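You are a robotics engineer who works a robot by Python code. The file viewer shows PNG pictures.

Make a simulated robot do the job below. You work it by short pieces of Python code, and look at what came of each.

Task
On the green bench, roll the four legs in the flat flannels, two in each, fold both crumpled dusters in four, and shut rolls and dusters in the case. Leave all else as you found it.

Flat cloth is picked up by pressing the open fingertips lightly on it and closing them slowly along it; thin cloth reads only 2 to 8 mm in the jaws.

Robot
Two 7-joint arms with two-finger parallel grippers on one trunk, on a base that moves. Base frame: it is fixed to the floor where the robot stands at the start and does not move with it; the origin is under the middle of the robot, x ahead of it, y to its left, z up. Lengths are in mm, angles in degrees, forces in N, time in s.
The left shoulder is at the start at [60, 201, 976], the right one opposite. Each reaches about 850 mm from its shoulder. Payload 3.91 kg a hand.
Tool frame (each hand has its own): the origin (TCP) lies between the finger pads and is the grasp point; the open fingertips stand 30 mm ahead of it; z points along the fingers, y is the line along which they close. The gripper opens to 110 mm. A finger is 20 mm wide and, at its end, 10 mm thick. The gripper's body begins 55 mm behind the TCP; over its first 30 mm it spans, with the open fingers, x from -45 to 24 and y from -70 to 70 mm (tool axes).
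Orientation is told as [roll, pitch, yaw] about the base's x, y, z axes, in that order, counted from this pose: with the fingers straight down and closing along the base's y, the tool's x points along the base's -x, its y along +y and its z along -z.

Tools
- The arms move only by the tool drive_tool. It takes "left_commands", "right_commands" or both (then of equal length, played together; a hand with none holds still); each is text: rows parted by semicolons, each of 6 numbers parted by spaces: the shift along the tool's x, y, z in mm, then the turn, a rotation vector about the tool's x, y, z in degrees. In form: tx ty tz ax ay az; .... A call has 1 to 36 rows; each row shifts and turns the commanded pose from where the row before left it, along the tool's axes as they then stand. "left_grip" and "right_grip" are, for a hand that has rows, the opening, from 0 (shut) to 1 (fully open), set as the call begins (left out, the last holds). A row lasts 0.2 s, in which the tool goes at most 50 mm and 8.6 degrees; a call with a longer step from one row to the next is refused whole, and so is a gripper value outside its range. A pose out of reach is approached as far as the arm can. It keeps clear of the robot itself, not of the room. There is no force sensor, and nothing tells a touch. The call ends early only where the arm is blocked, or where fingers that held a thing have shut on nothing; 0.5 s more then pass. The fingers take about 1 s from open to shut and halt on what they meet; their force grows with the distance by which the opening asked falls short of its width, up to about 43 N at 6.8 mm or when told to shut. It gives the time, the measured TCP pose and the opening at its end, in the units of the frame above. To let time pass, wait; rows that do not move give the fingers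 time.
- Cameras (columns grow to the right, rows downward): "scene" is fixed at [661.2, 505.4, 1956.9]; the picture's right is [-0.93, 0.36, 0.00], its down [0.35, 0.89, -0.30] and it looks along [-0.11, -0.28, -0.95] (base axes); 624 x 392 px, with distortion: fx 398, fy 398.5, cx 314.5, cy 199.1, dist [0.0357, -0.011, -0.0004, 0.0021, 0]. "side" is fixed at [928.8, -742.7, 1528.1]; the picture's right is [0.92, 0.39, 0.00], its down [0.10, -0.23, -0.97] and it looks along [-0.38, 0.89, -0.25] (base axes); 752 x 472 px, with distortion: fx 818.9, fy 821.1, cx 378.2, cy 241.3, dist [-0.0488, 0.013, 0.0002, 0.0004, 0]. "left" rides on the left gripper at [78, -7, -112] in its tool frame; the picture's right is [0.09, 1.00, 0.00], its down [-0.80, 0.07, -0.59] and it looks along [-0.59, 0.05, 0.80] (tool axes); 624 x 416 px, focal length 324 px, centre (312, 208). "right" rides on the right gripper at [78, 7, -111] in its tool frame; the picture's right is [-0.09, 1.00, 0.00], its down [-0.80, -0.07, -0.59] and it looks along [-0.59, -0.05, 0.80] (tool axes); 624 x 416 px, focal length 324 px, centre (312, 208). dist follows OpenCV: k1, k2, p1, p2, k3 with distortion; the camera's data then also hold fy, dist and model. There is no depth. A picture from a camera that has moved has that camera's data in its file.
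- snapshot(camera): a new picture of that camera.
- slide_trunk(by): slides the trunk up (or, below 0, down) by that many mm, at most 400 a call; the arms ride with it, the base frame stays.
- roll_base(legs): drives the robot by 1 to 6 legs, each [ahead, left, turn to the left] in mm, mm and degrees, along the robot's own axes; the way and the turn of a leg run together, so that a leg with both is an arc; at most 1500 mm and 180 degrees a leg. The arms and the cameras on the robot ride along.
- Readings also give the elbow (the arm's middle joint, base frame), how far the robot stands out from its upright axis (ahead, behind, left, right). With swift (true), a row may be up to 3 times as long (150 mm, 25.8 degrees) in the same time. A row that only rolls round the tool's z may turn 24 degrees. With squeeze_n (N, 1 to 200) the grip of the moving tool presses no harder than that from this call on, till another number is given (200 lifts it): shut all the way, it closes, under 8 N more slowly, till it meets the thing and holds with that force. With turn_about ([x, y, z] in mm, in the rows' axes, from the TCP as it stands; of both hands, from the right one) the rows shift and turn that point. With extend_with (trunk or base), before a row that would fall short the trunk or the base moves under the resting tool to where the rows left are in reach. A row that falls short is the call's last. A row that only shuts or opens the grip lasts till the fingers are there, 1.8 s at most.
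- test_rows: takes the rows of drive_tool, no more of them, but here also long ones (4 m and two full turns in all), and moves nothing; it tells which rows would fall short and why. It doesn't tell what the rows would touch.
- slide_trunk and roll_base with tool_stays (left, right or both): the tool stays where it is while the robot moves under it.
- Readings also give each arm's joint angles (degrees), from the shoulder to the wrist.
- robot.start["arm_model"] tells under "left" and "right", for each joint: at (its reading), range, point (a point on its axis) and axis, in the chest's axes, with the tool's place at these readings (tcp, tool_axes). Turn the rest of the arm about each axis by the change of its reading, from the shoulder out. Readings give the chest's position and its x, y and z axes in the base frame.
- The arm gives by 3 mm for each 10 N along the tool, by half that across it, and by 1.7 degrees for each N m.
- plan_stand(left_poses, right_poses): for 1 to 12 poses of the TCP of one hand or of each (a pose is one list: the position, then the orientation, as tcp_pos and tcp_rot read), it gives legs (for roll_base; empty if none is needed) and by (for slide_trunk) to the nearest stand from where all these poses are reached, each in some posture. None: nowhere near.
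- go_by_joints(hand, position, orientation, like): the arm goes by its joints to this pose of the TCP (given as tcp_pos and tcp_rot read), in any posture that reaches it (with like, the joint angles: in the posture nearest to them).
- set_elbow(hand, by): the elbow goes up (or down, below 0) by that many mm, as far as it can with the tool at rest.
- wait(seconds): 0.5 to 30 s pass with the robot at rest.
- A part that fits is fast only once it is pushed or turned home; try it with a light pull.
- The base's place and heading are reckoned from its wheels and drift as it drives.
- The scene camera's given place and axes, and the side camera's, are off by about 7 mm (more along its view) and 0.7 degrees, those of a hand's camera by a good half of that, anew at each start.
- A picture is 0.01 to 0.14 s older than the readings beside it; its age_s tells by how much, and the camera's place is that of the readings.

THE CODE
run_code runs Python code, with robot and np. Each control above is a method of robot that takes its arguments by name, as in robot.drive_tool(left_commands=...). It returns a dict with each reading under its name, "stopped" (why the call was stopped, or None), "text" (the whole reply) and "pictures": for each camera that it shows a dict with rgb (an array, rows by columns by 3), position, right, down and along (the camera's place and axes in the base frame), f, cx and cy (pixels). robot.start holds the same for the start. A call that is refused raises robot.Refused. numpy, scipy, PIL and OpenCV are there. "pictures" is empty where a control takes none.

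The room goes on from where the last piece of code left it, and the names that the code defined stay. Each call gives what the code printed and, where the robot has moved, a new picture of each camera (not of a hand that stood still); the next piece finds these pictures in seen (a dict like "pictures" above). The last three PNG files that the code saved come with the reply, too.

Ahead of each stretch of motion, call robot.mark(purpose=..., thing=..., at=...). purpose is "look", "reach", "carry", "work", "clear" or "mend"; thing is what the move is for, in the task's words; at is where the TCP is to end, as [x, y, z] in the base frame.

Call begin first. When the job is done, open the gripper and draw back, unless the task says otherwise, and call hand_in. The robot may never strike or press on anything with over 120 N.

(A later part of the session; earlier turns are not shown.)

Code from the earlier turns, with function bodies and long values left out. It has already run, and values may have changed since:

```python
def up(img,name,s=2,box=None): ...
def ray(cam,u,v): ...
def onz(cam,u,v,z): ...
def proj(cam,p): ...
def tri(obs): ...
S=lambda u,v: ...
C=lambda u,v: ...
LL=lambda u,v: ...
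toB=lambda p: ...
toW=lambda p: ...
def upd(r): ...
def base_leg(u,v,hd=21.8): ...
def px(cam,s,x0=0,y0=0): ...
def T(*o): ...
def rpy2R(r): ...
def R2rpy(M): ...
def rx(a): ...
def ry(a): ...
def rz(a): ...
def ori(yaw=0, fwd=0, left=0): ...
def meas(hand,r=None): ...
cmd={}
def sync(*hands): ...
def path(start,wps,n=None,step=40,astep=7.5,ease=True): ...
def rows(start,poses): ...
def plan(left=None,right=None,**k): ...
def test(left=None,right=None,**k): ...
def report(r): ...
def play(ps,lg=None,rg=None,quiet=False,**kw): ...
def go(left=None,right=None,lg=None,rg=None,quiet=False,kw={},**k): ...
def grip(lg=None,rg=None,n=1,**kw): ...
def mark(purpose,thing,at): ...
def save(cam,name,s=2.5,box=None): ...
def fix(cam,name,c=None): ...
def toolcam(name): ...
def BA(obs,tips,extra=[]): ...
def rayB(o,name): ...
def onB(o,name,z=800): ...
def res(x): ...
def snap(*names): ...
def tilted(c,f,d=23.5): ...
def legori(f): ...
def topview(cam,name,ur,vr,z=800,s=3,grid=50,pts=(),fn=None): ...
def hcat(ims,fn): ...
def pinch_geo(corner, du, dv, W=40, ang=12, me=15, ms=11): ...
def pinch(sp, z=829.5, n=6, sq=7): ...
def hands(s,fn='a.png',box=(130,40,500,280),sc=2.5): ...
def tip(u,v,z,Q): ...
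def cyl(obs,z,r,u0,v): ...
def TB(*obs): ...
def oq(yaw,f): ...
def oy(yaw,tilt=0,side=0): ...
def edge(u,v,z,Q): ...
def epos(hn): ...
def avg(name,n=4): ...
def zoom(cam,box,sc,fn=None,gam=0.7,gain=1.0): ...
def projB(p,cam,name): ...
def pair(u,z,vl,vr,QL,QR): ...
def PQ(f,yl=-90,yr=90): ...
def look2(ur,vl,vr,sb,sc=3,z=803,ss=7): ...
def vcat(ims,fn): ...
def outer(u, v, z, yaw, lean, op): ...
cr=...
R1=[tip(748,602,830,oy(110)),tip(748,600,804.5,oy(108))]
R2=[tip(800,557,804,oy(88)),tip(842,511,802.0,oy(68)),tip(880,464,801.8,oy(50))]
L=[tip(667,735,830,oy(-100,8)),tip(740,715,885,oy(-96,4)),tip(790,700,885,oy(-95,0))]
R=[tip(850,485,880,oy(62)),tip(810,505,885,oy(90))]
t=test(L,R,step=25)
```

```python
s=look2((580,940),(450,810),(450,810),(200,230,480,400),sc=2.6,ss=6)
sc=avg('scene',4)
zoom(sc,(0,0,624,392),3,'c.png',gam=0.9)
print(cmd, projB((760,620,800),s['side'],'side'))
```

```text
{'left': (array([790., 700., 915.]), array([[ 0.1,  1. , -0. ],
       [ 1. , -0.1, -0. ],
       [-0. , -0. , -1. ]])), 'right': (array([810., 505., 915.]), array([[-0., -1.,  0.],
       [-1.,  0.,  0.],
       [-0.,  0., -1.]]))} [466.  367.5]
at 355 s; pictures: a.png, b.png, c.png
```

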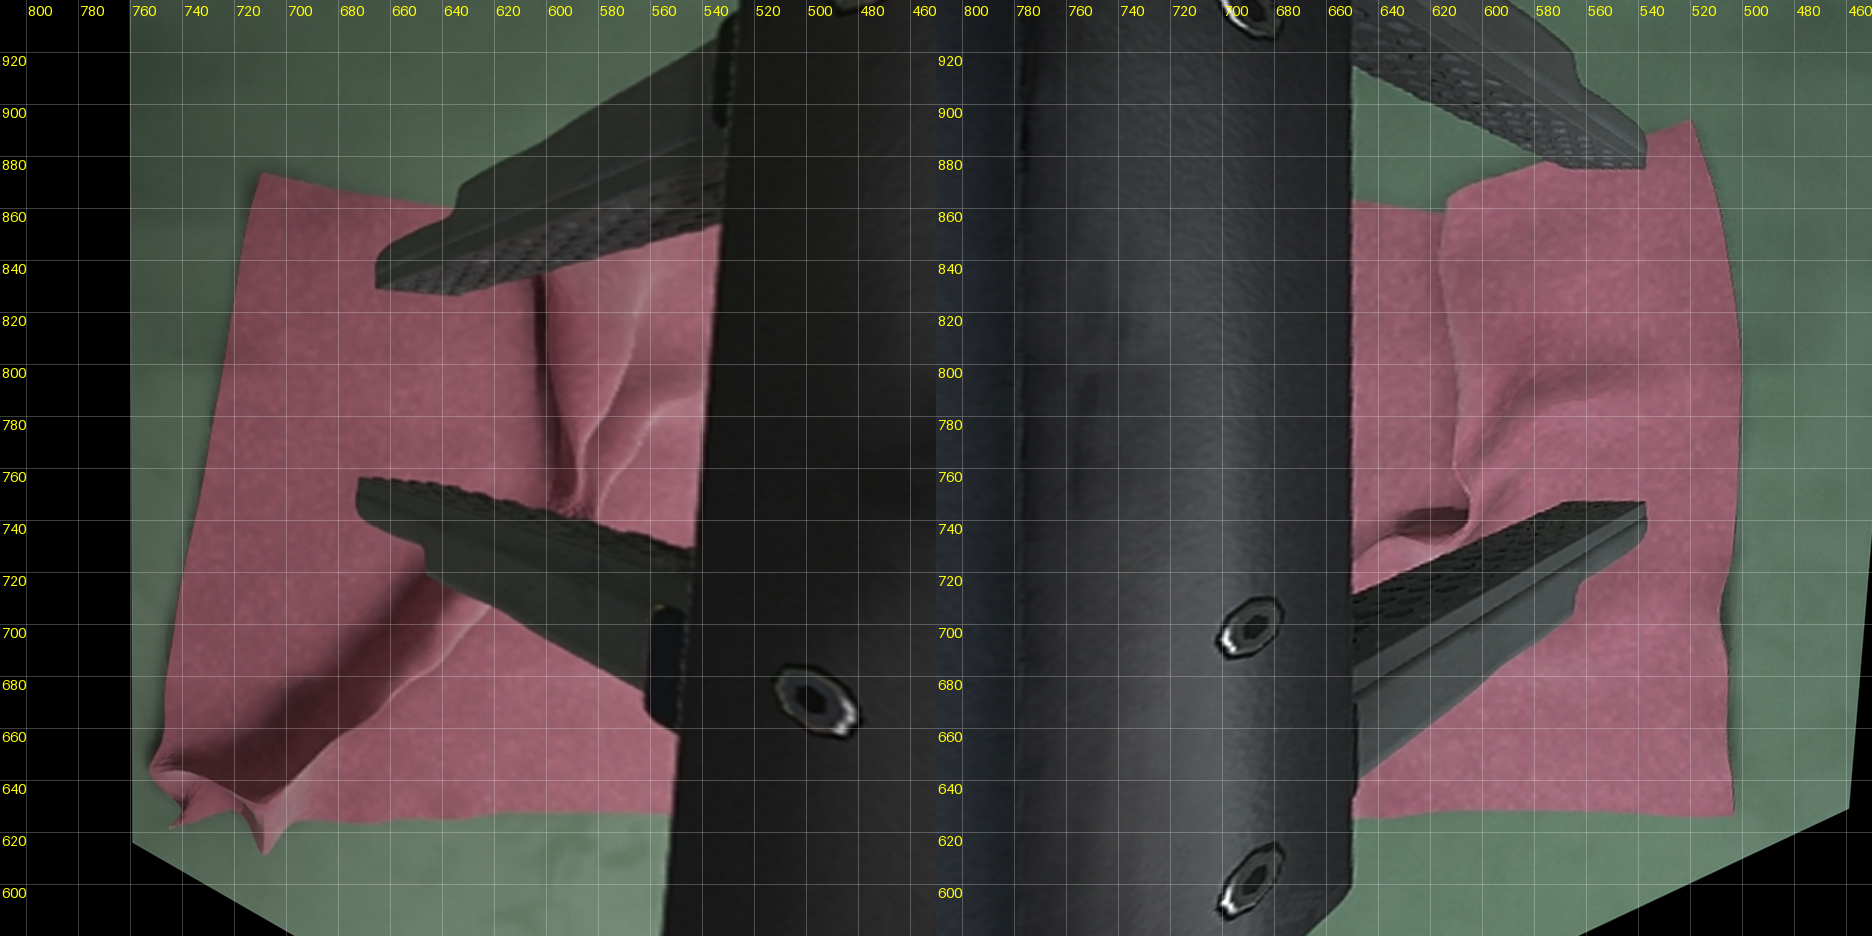

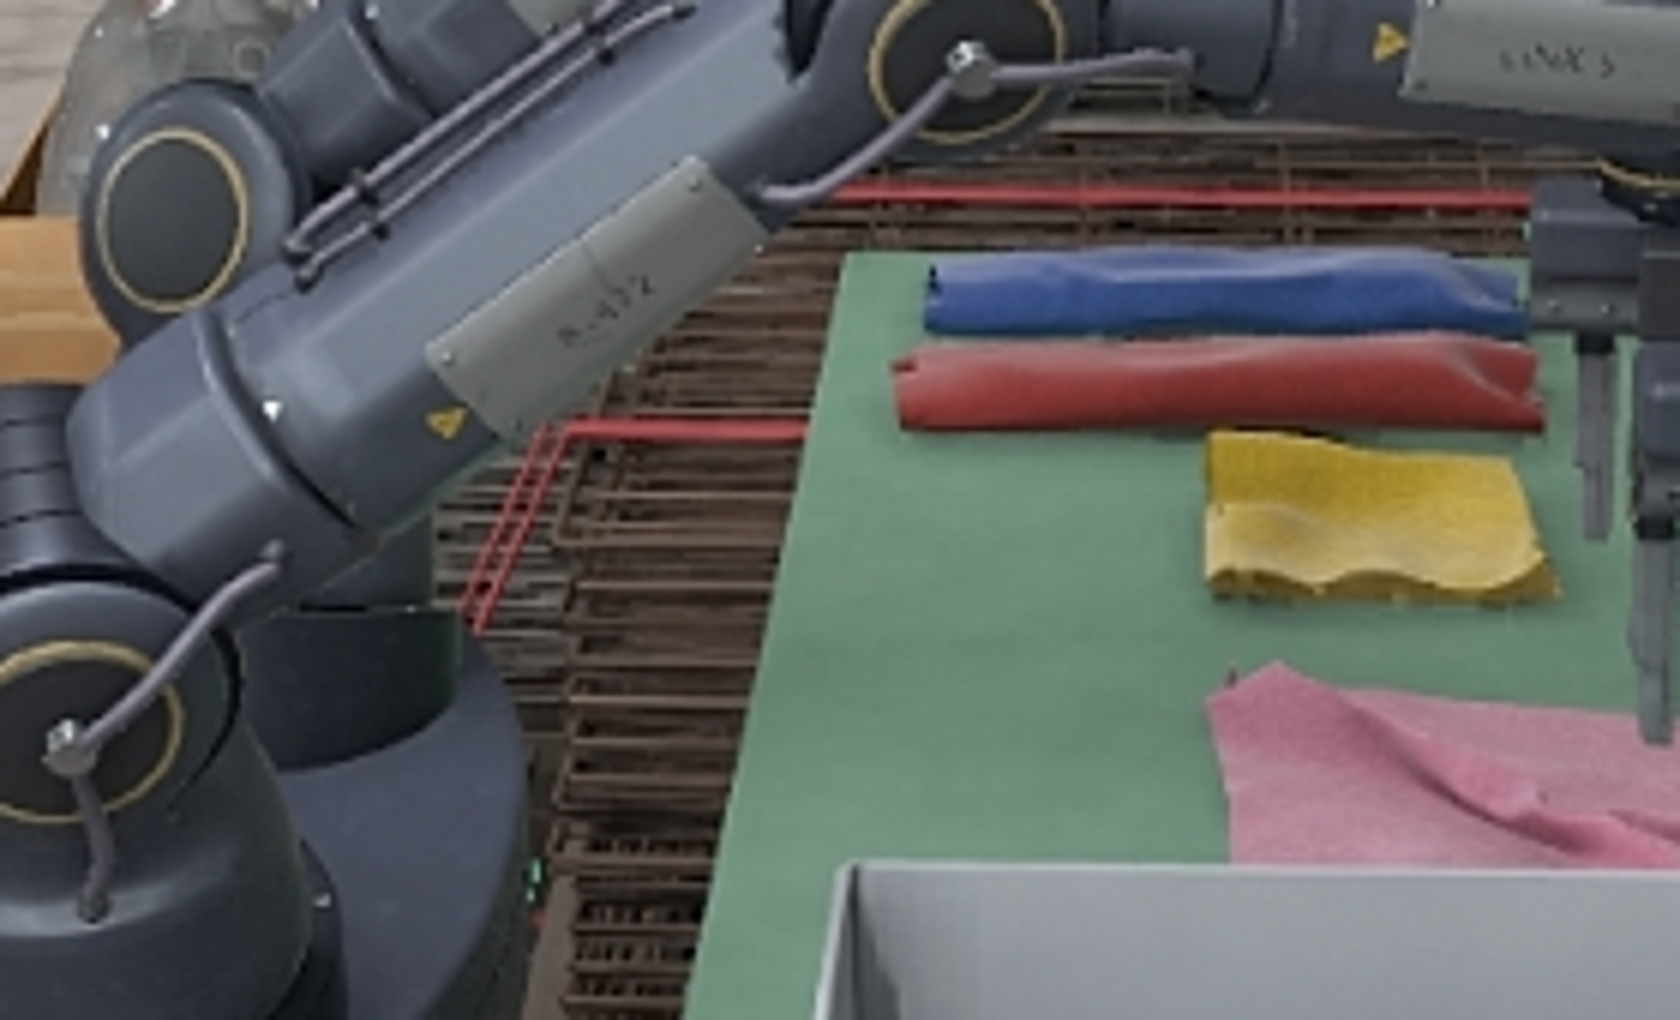

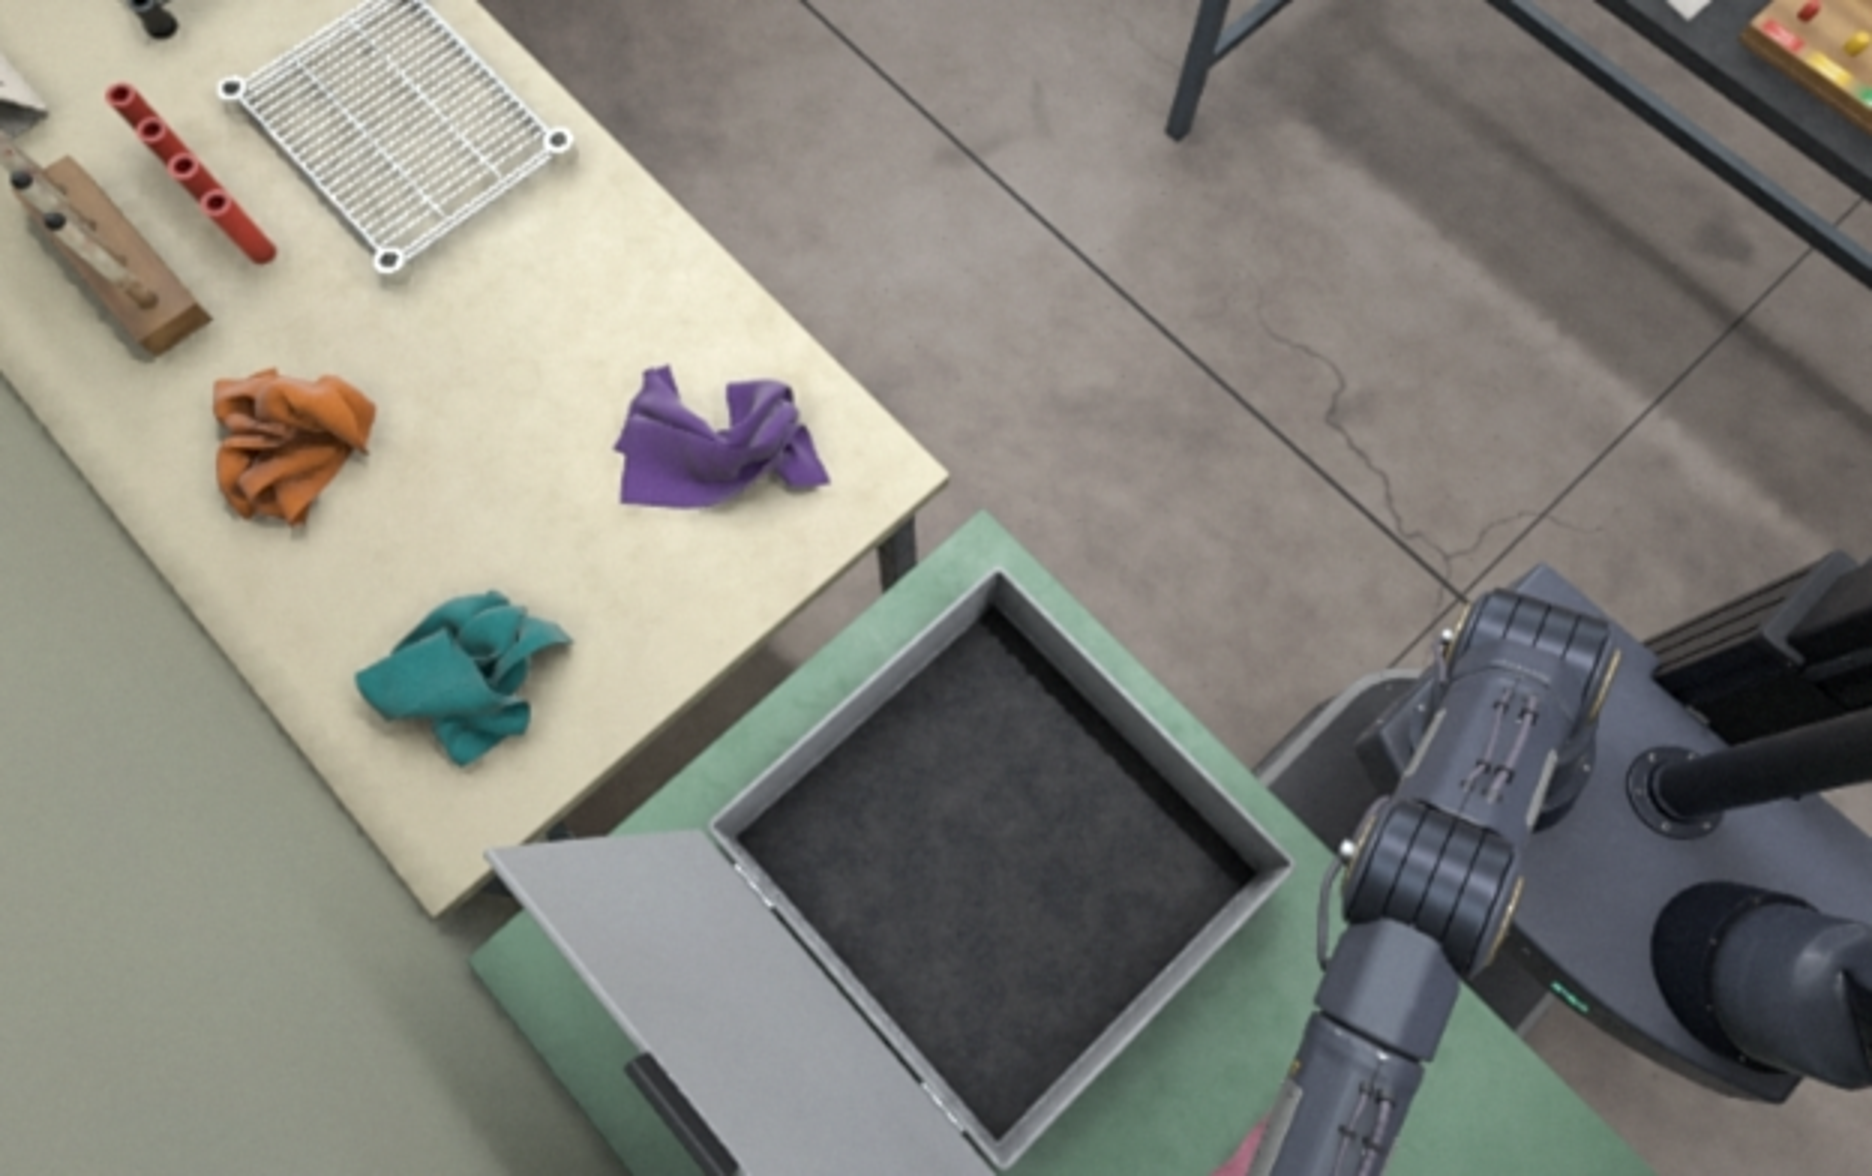

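```python
mark('work','pink duster',(797,760,831))
L=[tip(782,713,830,oy(-100)),tip(782,713,812,oy(-100))]
R=[tip(797,518,830,oy(92)),tip(797,518,812,oy(92))]
go(L,R,lg=96,rg=96,step=20,quiet=True)
go([tip(782,713,800.4,oy(-100))],[tip(797,518,800.4,oy(92))],n=3)
go([tip(797,760,800.4,oy(-90))],[tip(797,513,800.4,oy(90))],n=7)
s=look2((580,940),(470,830),(450,810),(330,290,600,400),sc=2.6,ss=6)
```

```text
t=357.8 stopped=None
 left p=[782.  713.3 832. ] err=[0.  0.3 1.6] aerr=0.2 grip=96.3 q=[-22  56 -25  68   1  61 -93] elb=[ 508  745 1189]
 right p=[796.5 517.9 832.3] err=[-0.5 -0.1  1.9] aerr=0.2 grip=95.7 q=[-16  61  -1  58 -20  67 -67] elb=[ 532  398 1158]
t=359.7 stopped=None
 left p=[797.7 760.6 831.9] err=[0.7 0.6 1.5] aerr=0.3 grip=96.3 q=[-18  57 -27  64   3  63 -89] elb=[ 517  765 1180]
 right p=[796.8 513.3 832.3] err=[-0.2  0.3  1.9] aerr=0.3 grip=95.7 q=[-16  61  -1  59 -20  67 -66] elb=[ 531  395 1159]
at 360 s; pictures: scene, right, left, side, a.png, b.png
```

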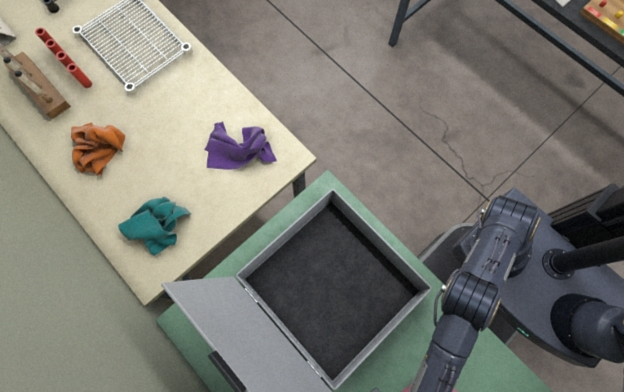

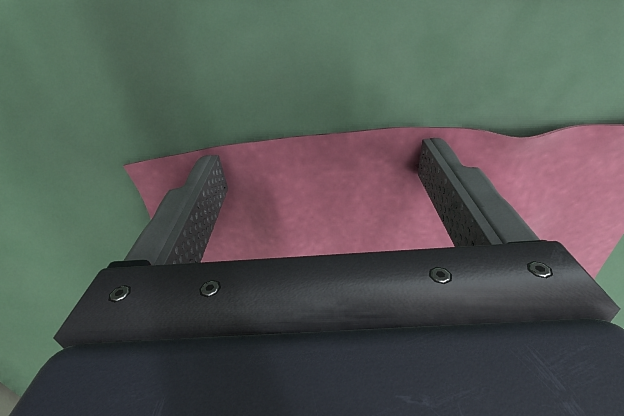

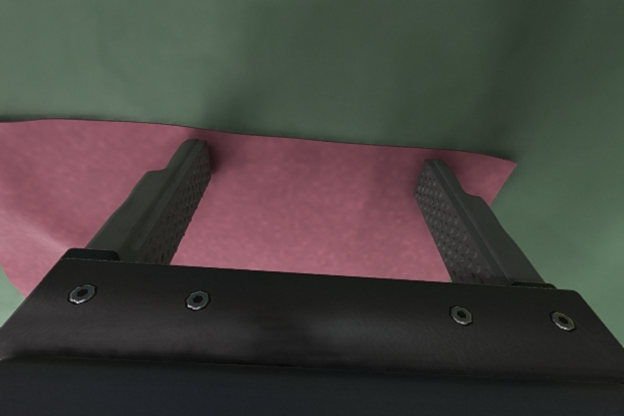

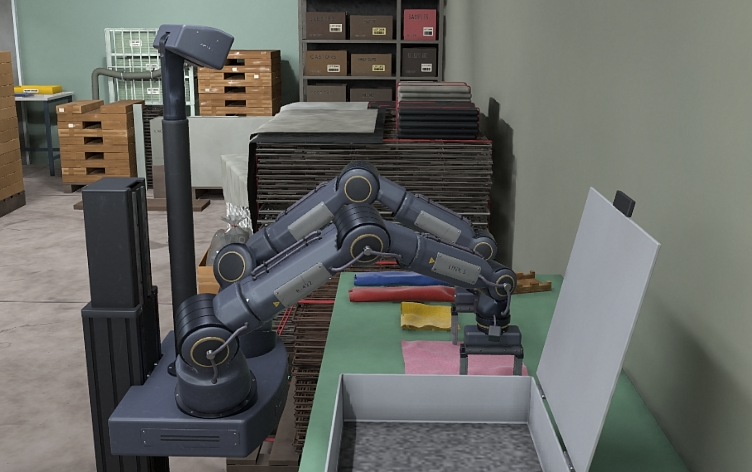

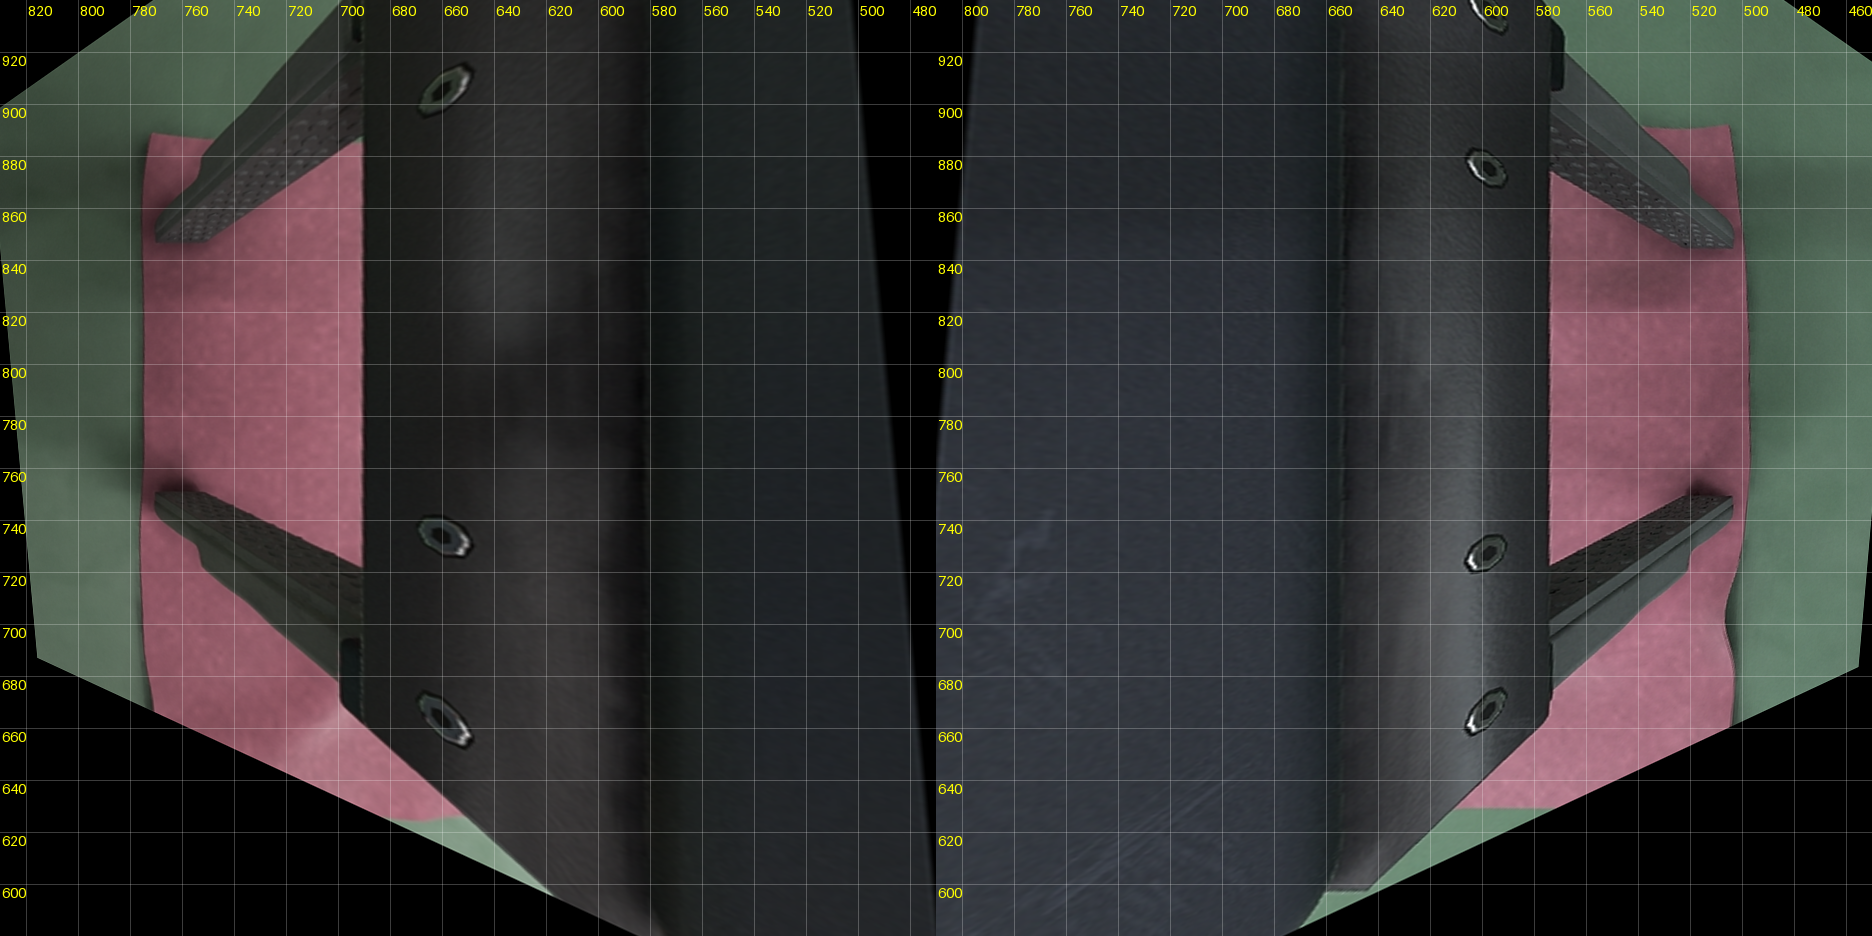

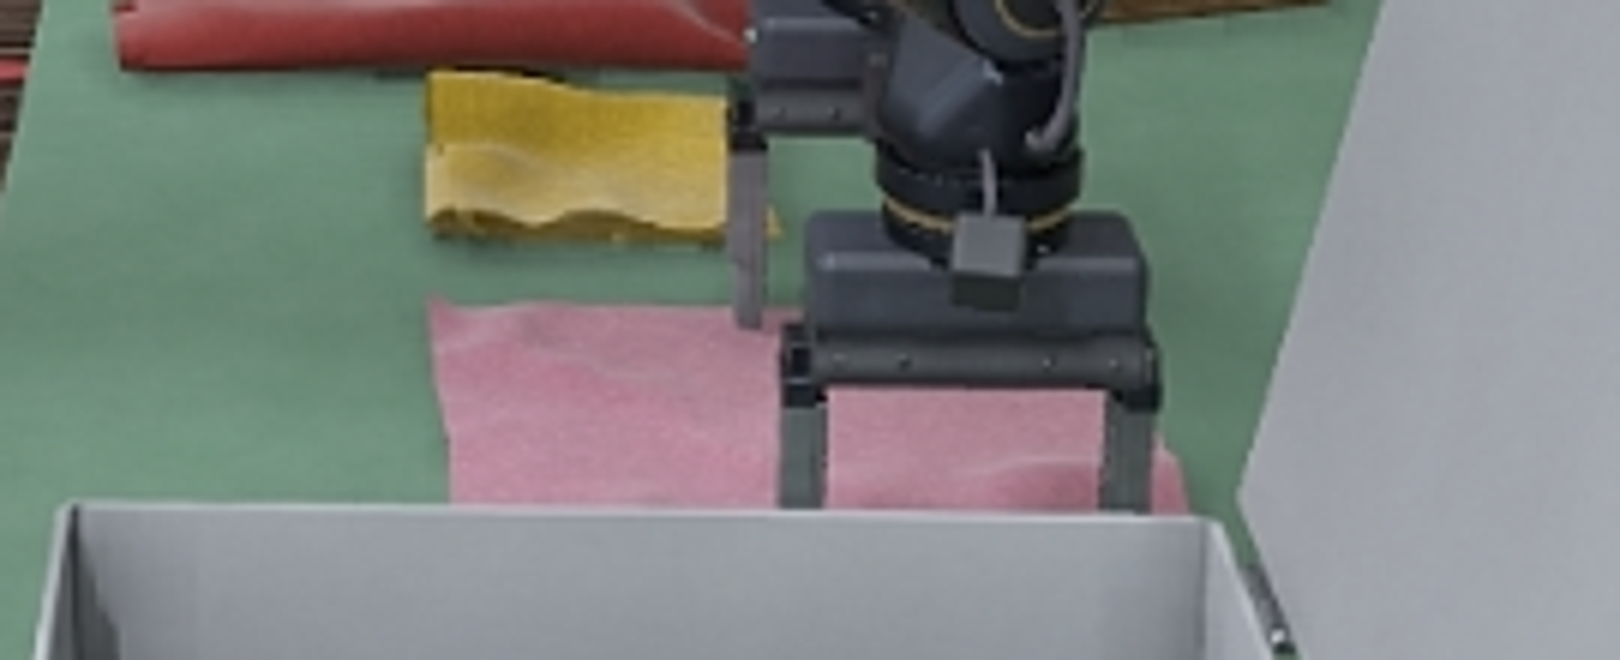

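```python
mark('reach','pink duster',(757,763,831))
go([tip(797,760,812,oy(-90))],[tip(797,513,812,oy(90))],n=1,quiet=True)
go([tip(780,762,835,oy(-90)),tip(757,763,850,oy(-90))],[tip(780,511,835,oy(90)),tip(757,509,850,oy(90))],lg=44,rg=44,n=4)
s=look2((580,940),(470,830),(450,810),(330,290,600,400),sc=2.6,ss=6)
```

```text
t=362.0 stopped=None
 left p=[757.4 763.7 879.8] err=[ 0.4  0.7 -0.2] aerr=0.1 grip=44.2 q=[-23  47 -30  74   1  63 -89] elb=[ 476  769 1226]
 right p=[756.7 509.2 880.2] err=[-0.3  0.2  0.2] aerr=0.1 grip=44.2 q=[-18  50  -1  70 -20  67 -64] elb=[ 496  380 1206]
at 362 s; pictures: scene, right, left, side, a.png, b.png
```

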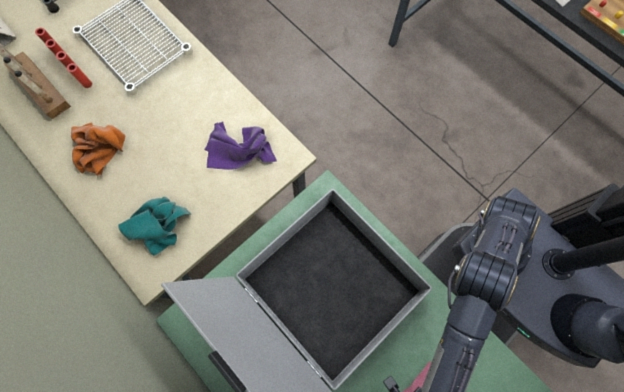

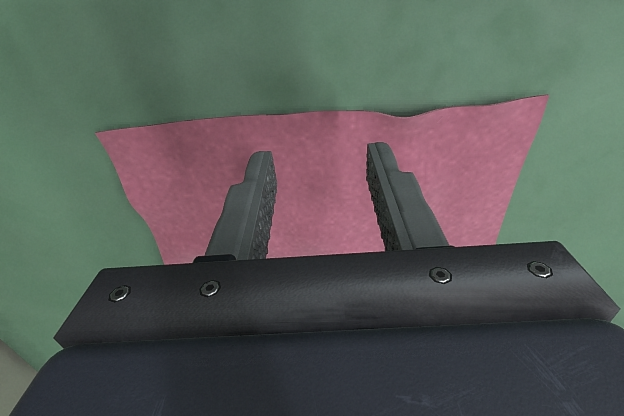

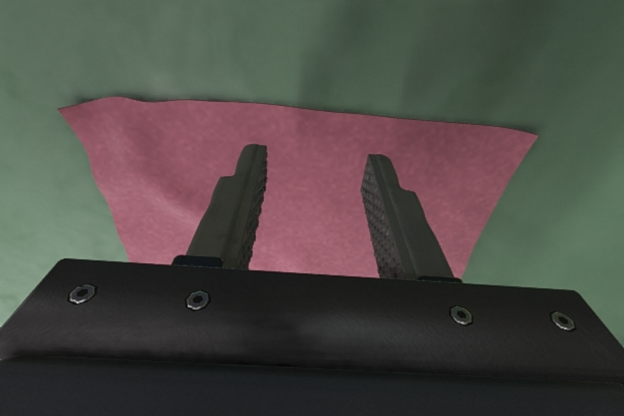

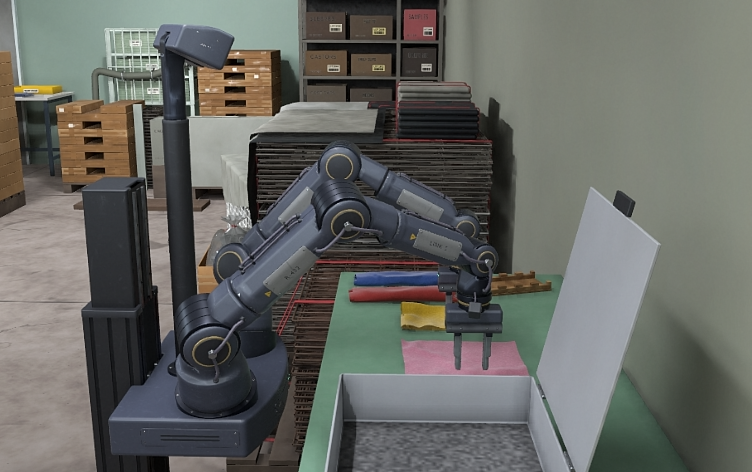

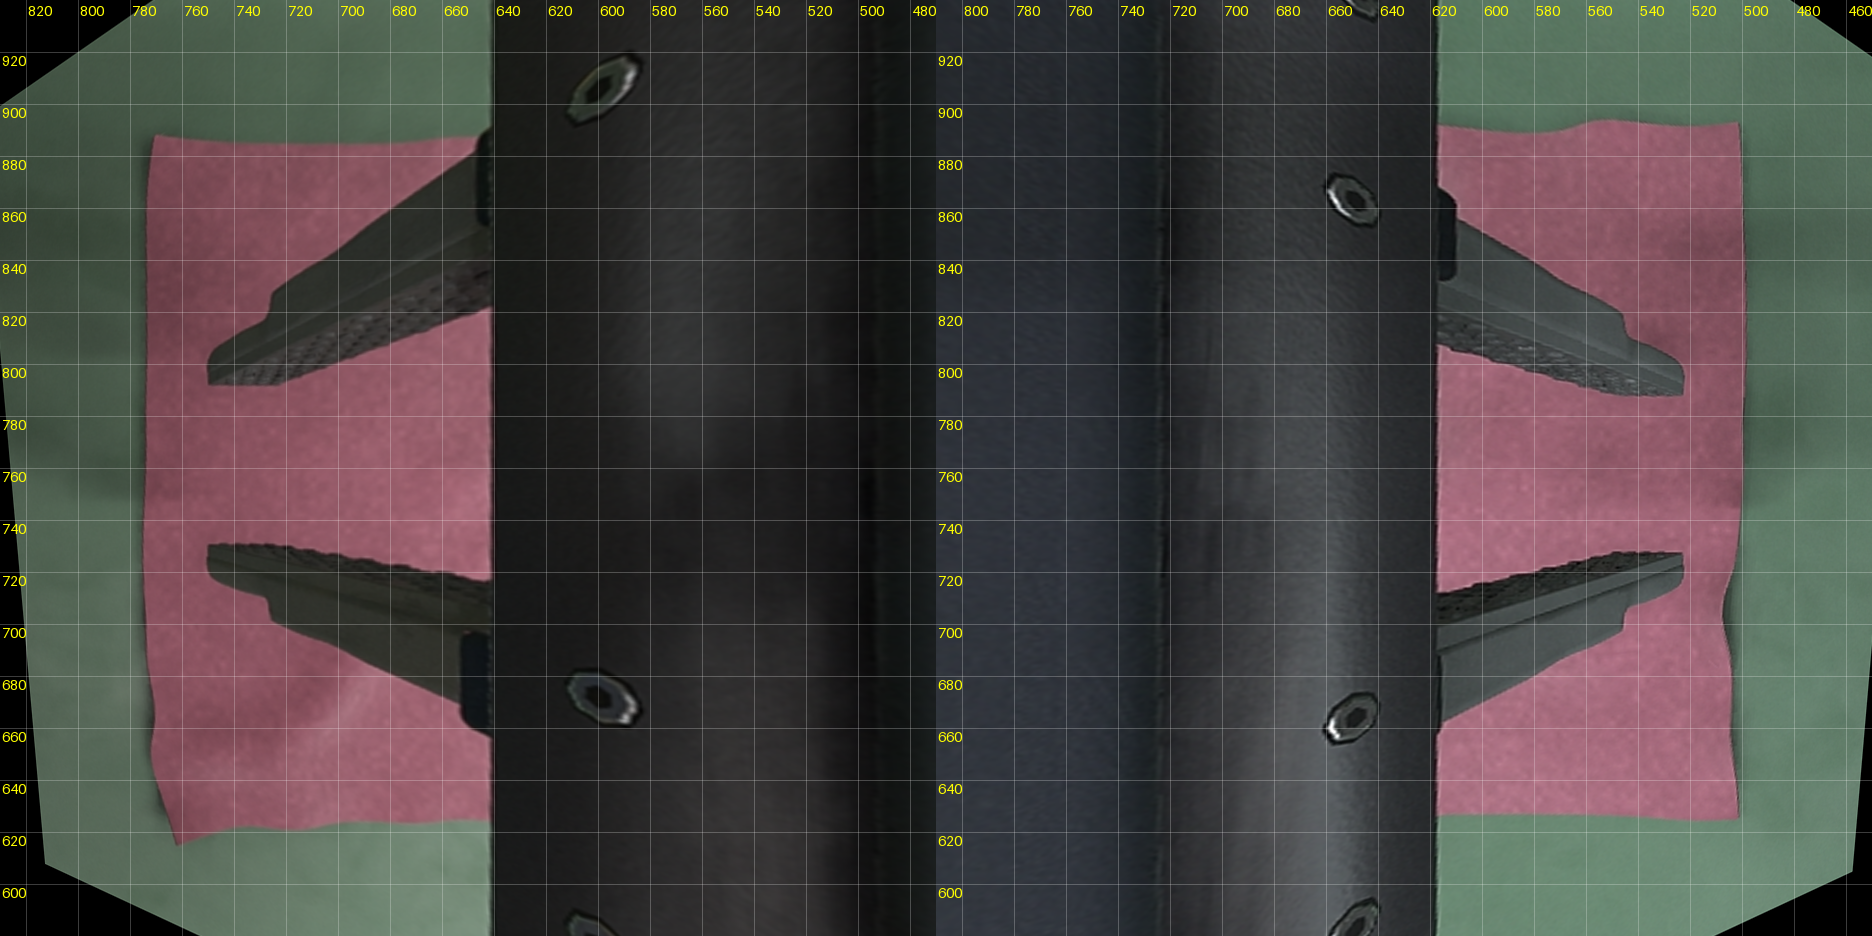

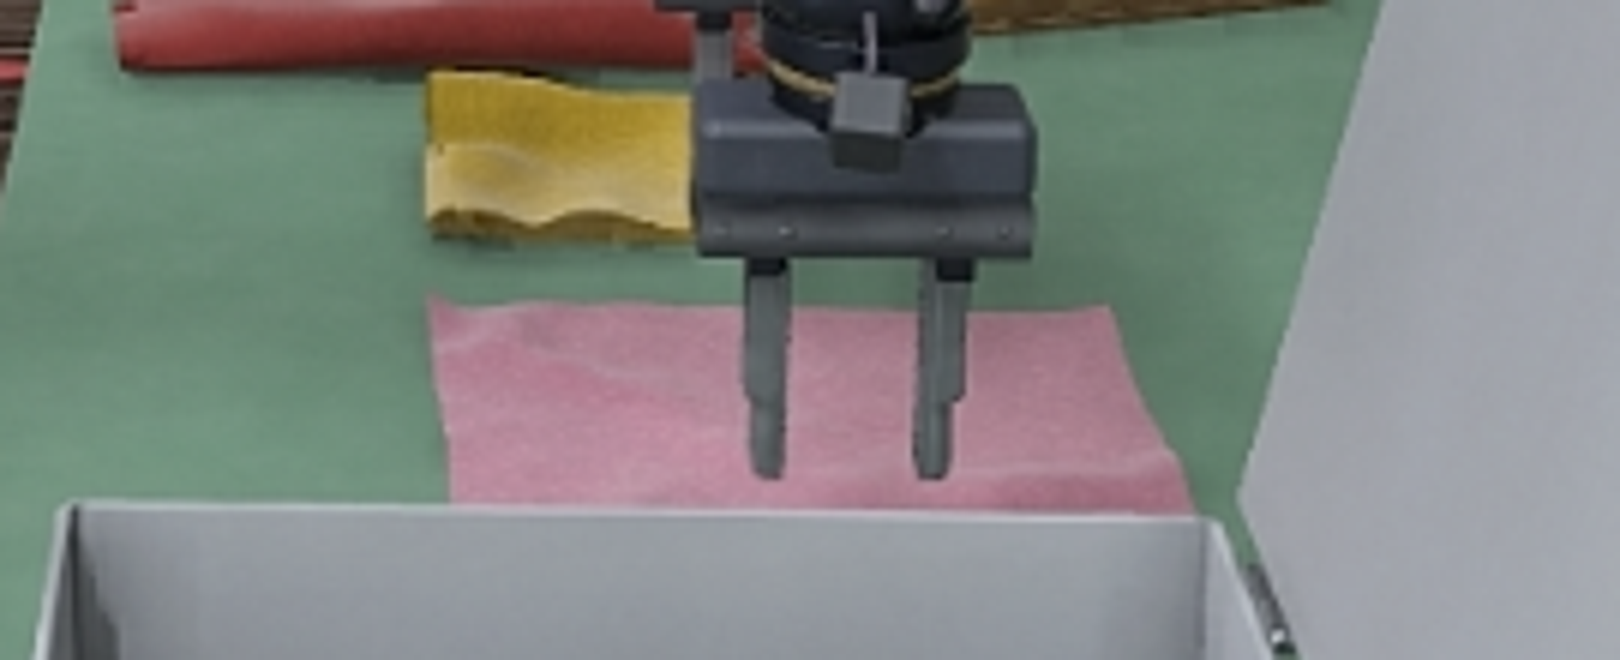

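```python
mark('reach','pink duster',(753,763,831))
QL,QR=oy(-90),oy(90)
go([tip(753,763,812,QL)],[tip(758,511,812,QR)],n=2,quiet=True)
go([tip(753,763,800.4,QL)],[tip(758,511,800.4,QR)],n=3)
grip(0,0,n=1,squeeze_n=15)
s=look2((580,940),(470,830),(450,810),(330,290,600,400),sc=2.6,ss=6)
```

```text
t=363.7 stopped=None
 left p=[753.3 763.9 831.9] err=[0.3 0.9 1.5] aerr=0.1 grip=44.2 q=[-21  50 -28  78   2  56 -89] elb=[ 490  768 1211]
 right p=[757.8 511.3 832.3] err=[-0.2  0.3  1.9] aerr=0.1 grip=44.2 q=[-17  55  -1  71 -21  61 -63] elb=[ 512  386 1188]
t=367.6 stopped=None
 left p=[752.9 763.4 831.8] err=[-0.1  0.4  1.4] aerr=0.2 grip=2.9 q=[-21  50 -28  78   2  56 -89] elb=[ 490  768 1211]
 right p=[757.6 511.4 832.3] err=[-0.4  0.4  1.9] aerr=0.2 grip=2.9 q=[-17  55  -1  71 -21  62 -63] elb=[ 512  386 1187]
at 368 s; pictures: scene, right, left, side, a.png, b.png
```

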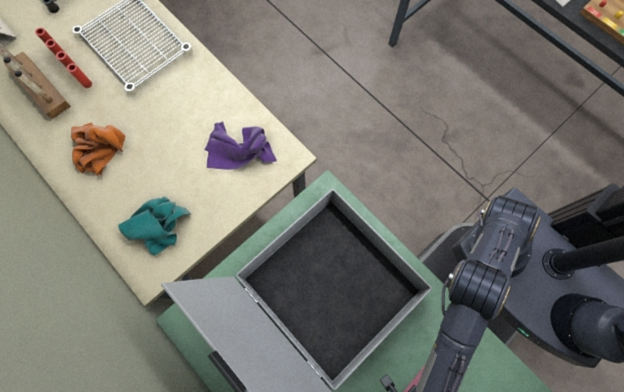

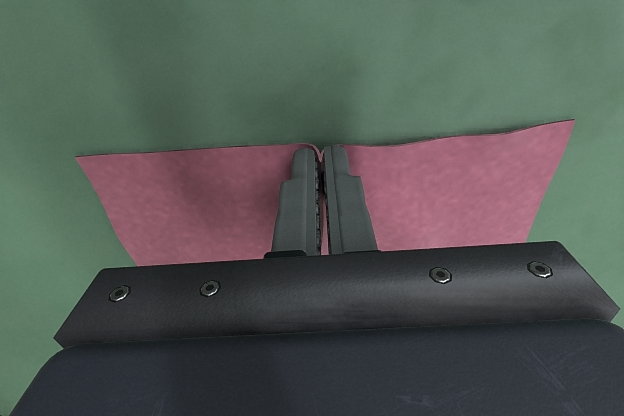

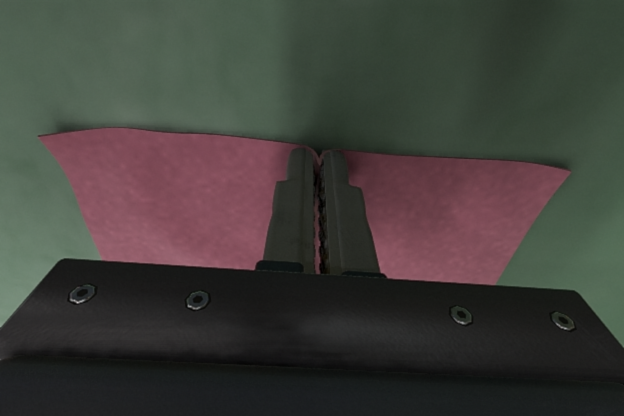

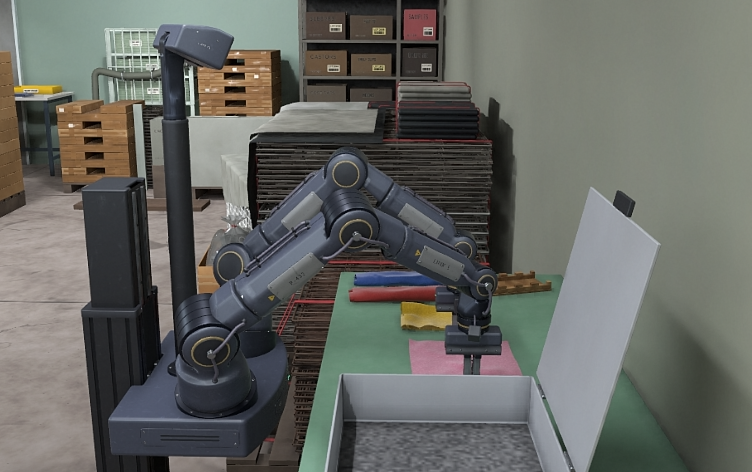

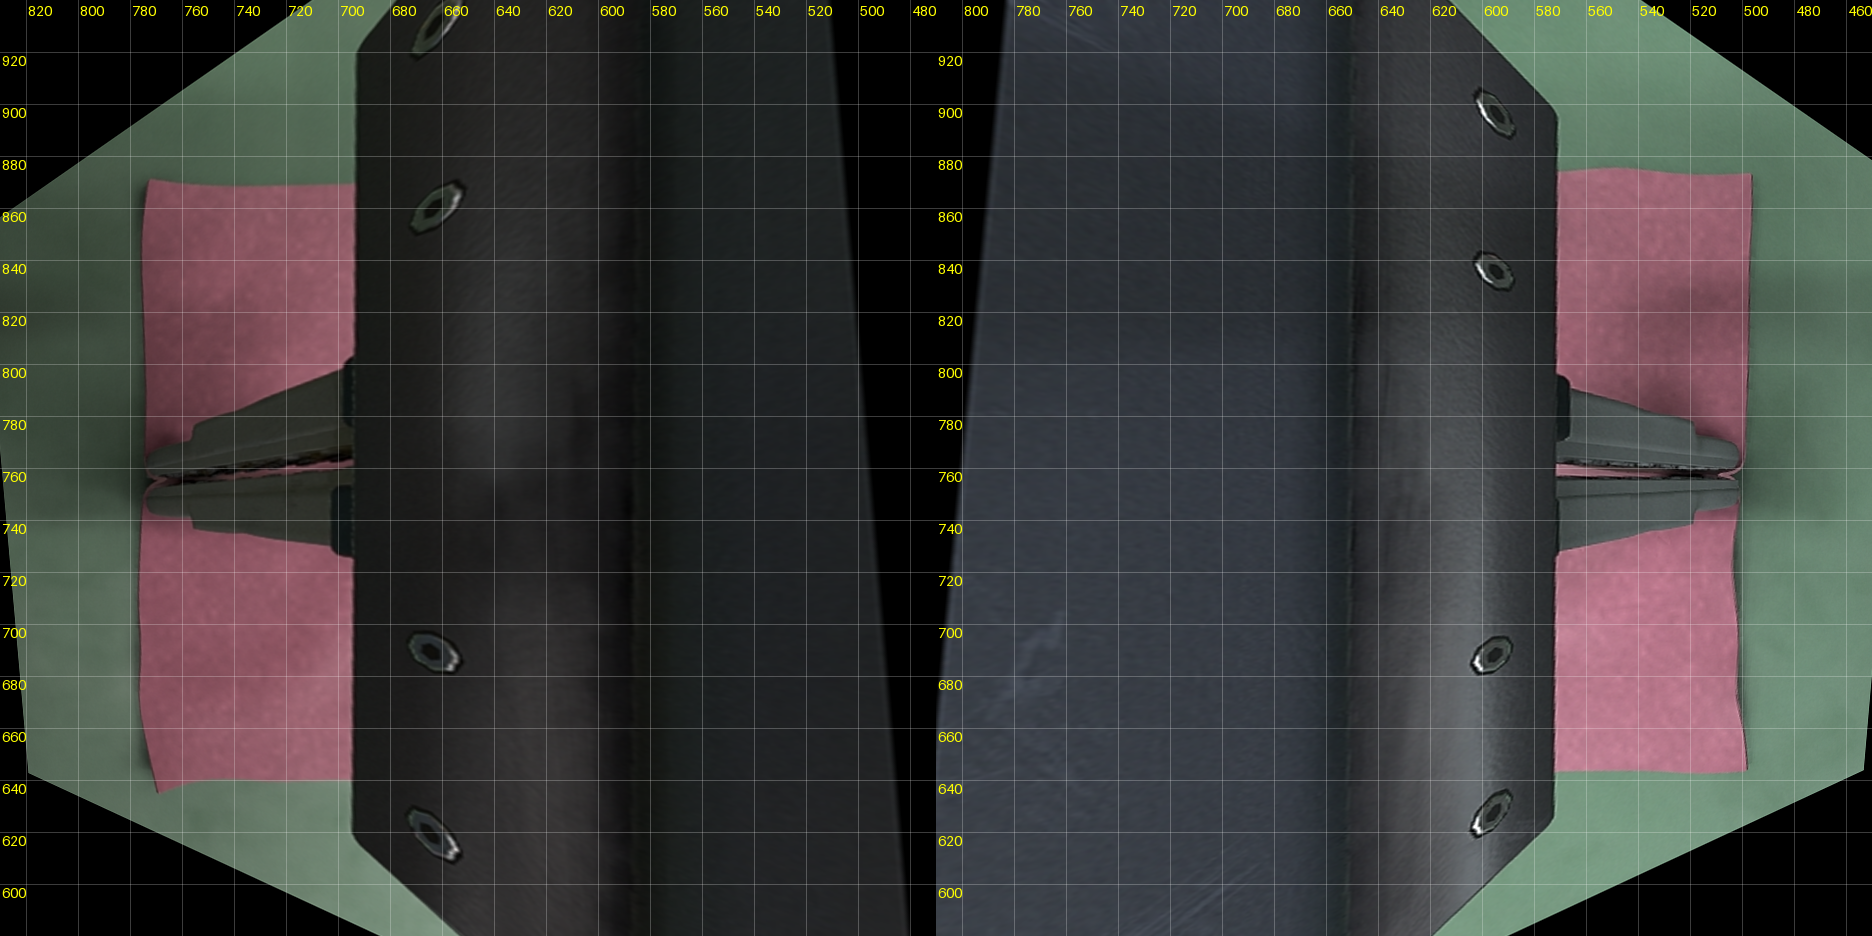

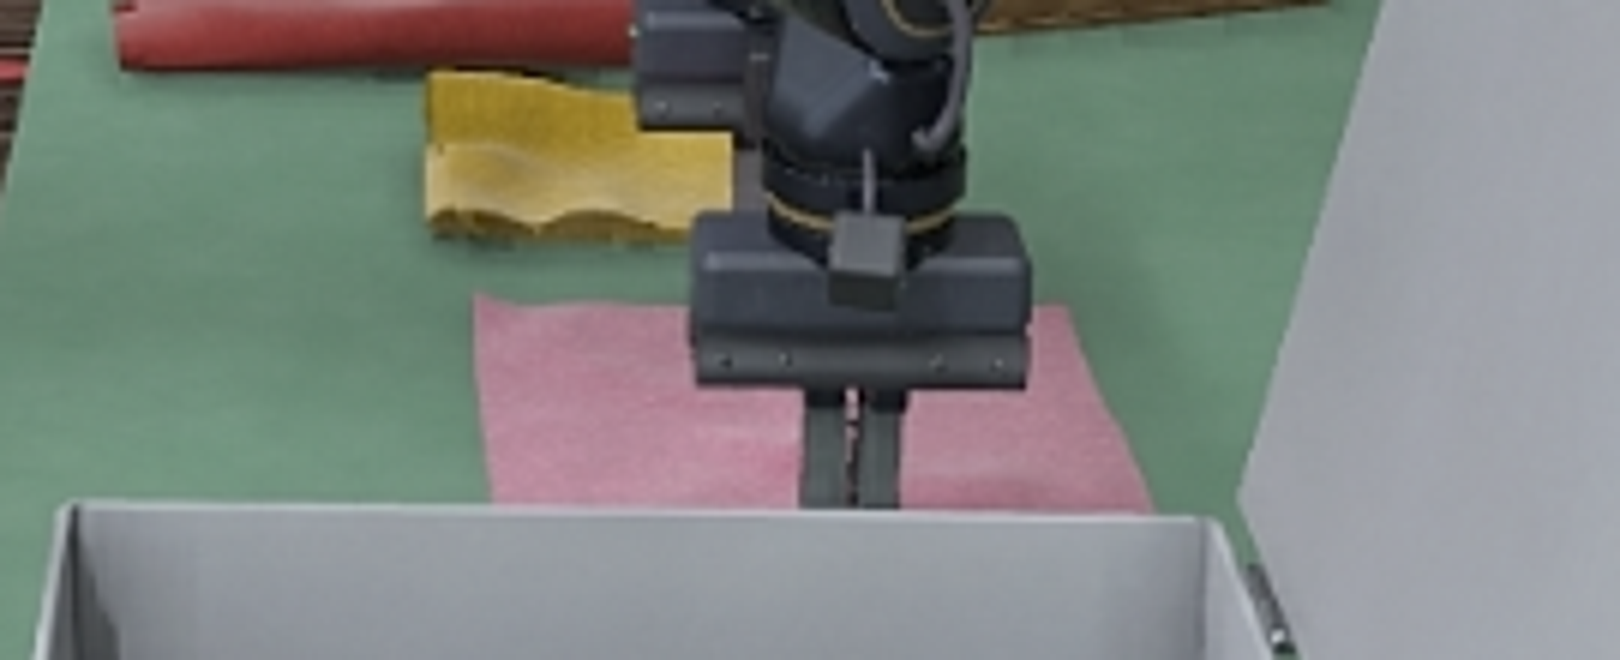

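```python
mark('work','pink duster',(583,750,838))
go([tip(754,763,830,QL)],[tip(757,511,830,QR)],n=2,quiet=True)
go([tip(758,757,885,ori(-90,4)),tip(760,751,940,ori(-90,8))],[tip(759,504,885,ori(90,4)),tip(760,498,940,ori(90,8))],n=6)
s=snap('left','right','side')
hands(s,'a.png',box=(130,0,500,280));zoom(s['side'],(330,250,600,400),6,'b.png',gam=.9)
```

```text
t=370.2 stopped=None
 left p=[755.3 751.2 970.1] err=[-0.5  0.2  0.4] aerr=0.1 grip=2.6 q=[-31  38 -32  75  -2  65 -85] elb=[ 425  775 1263]
 right p=[755.4 498.  970.7] err=[-0.5 -0.   1. ] aerr=0.2 grip=2.6 q=[-21  40  -1  71 -22  69 -63] elb=[ 450  364 1246]
at 371 s; pictures: scene, right, left, side, a.png, b.png
```

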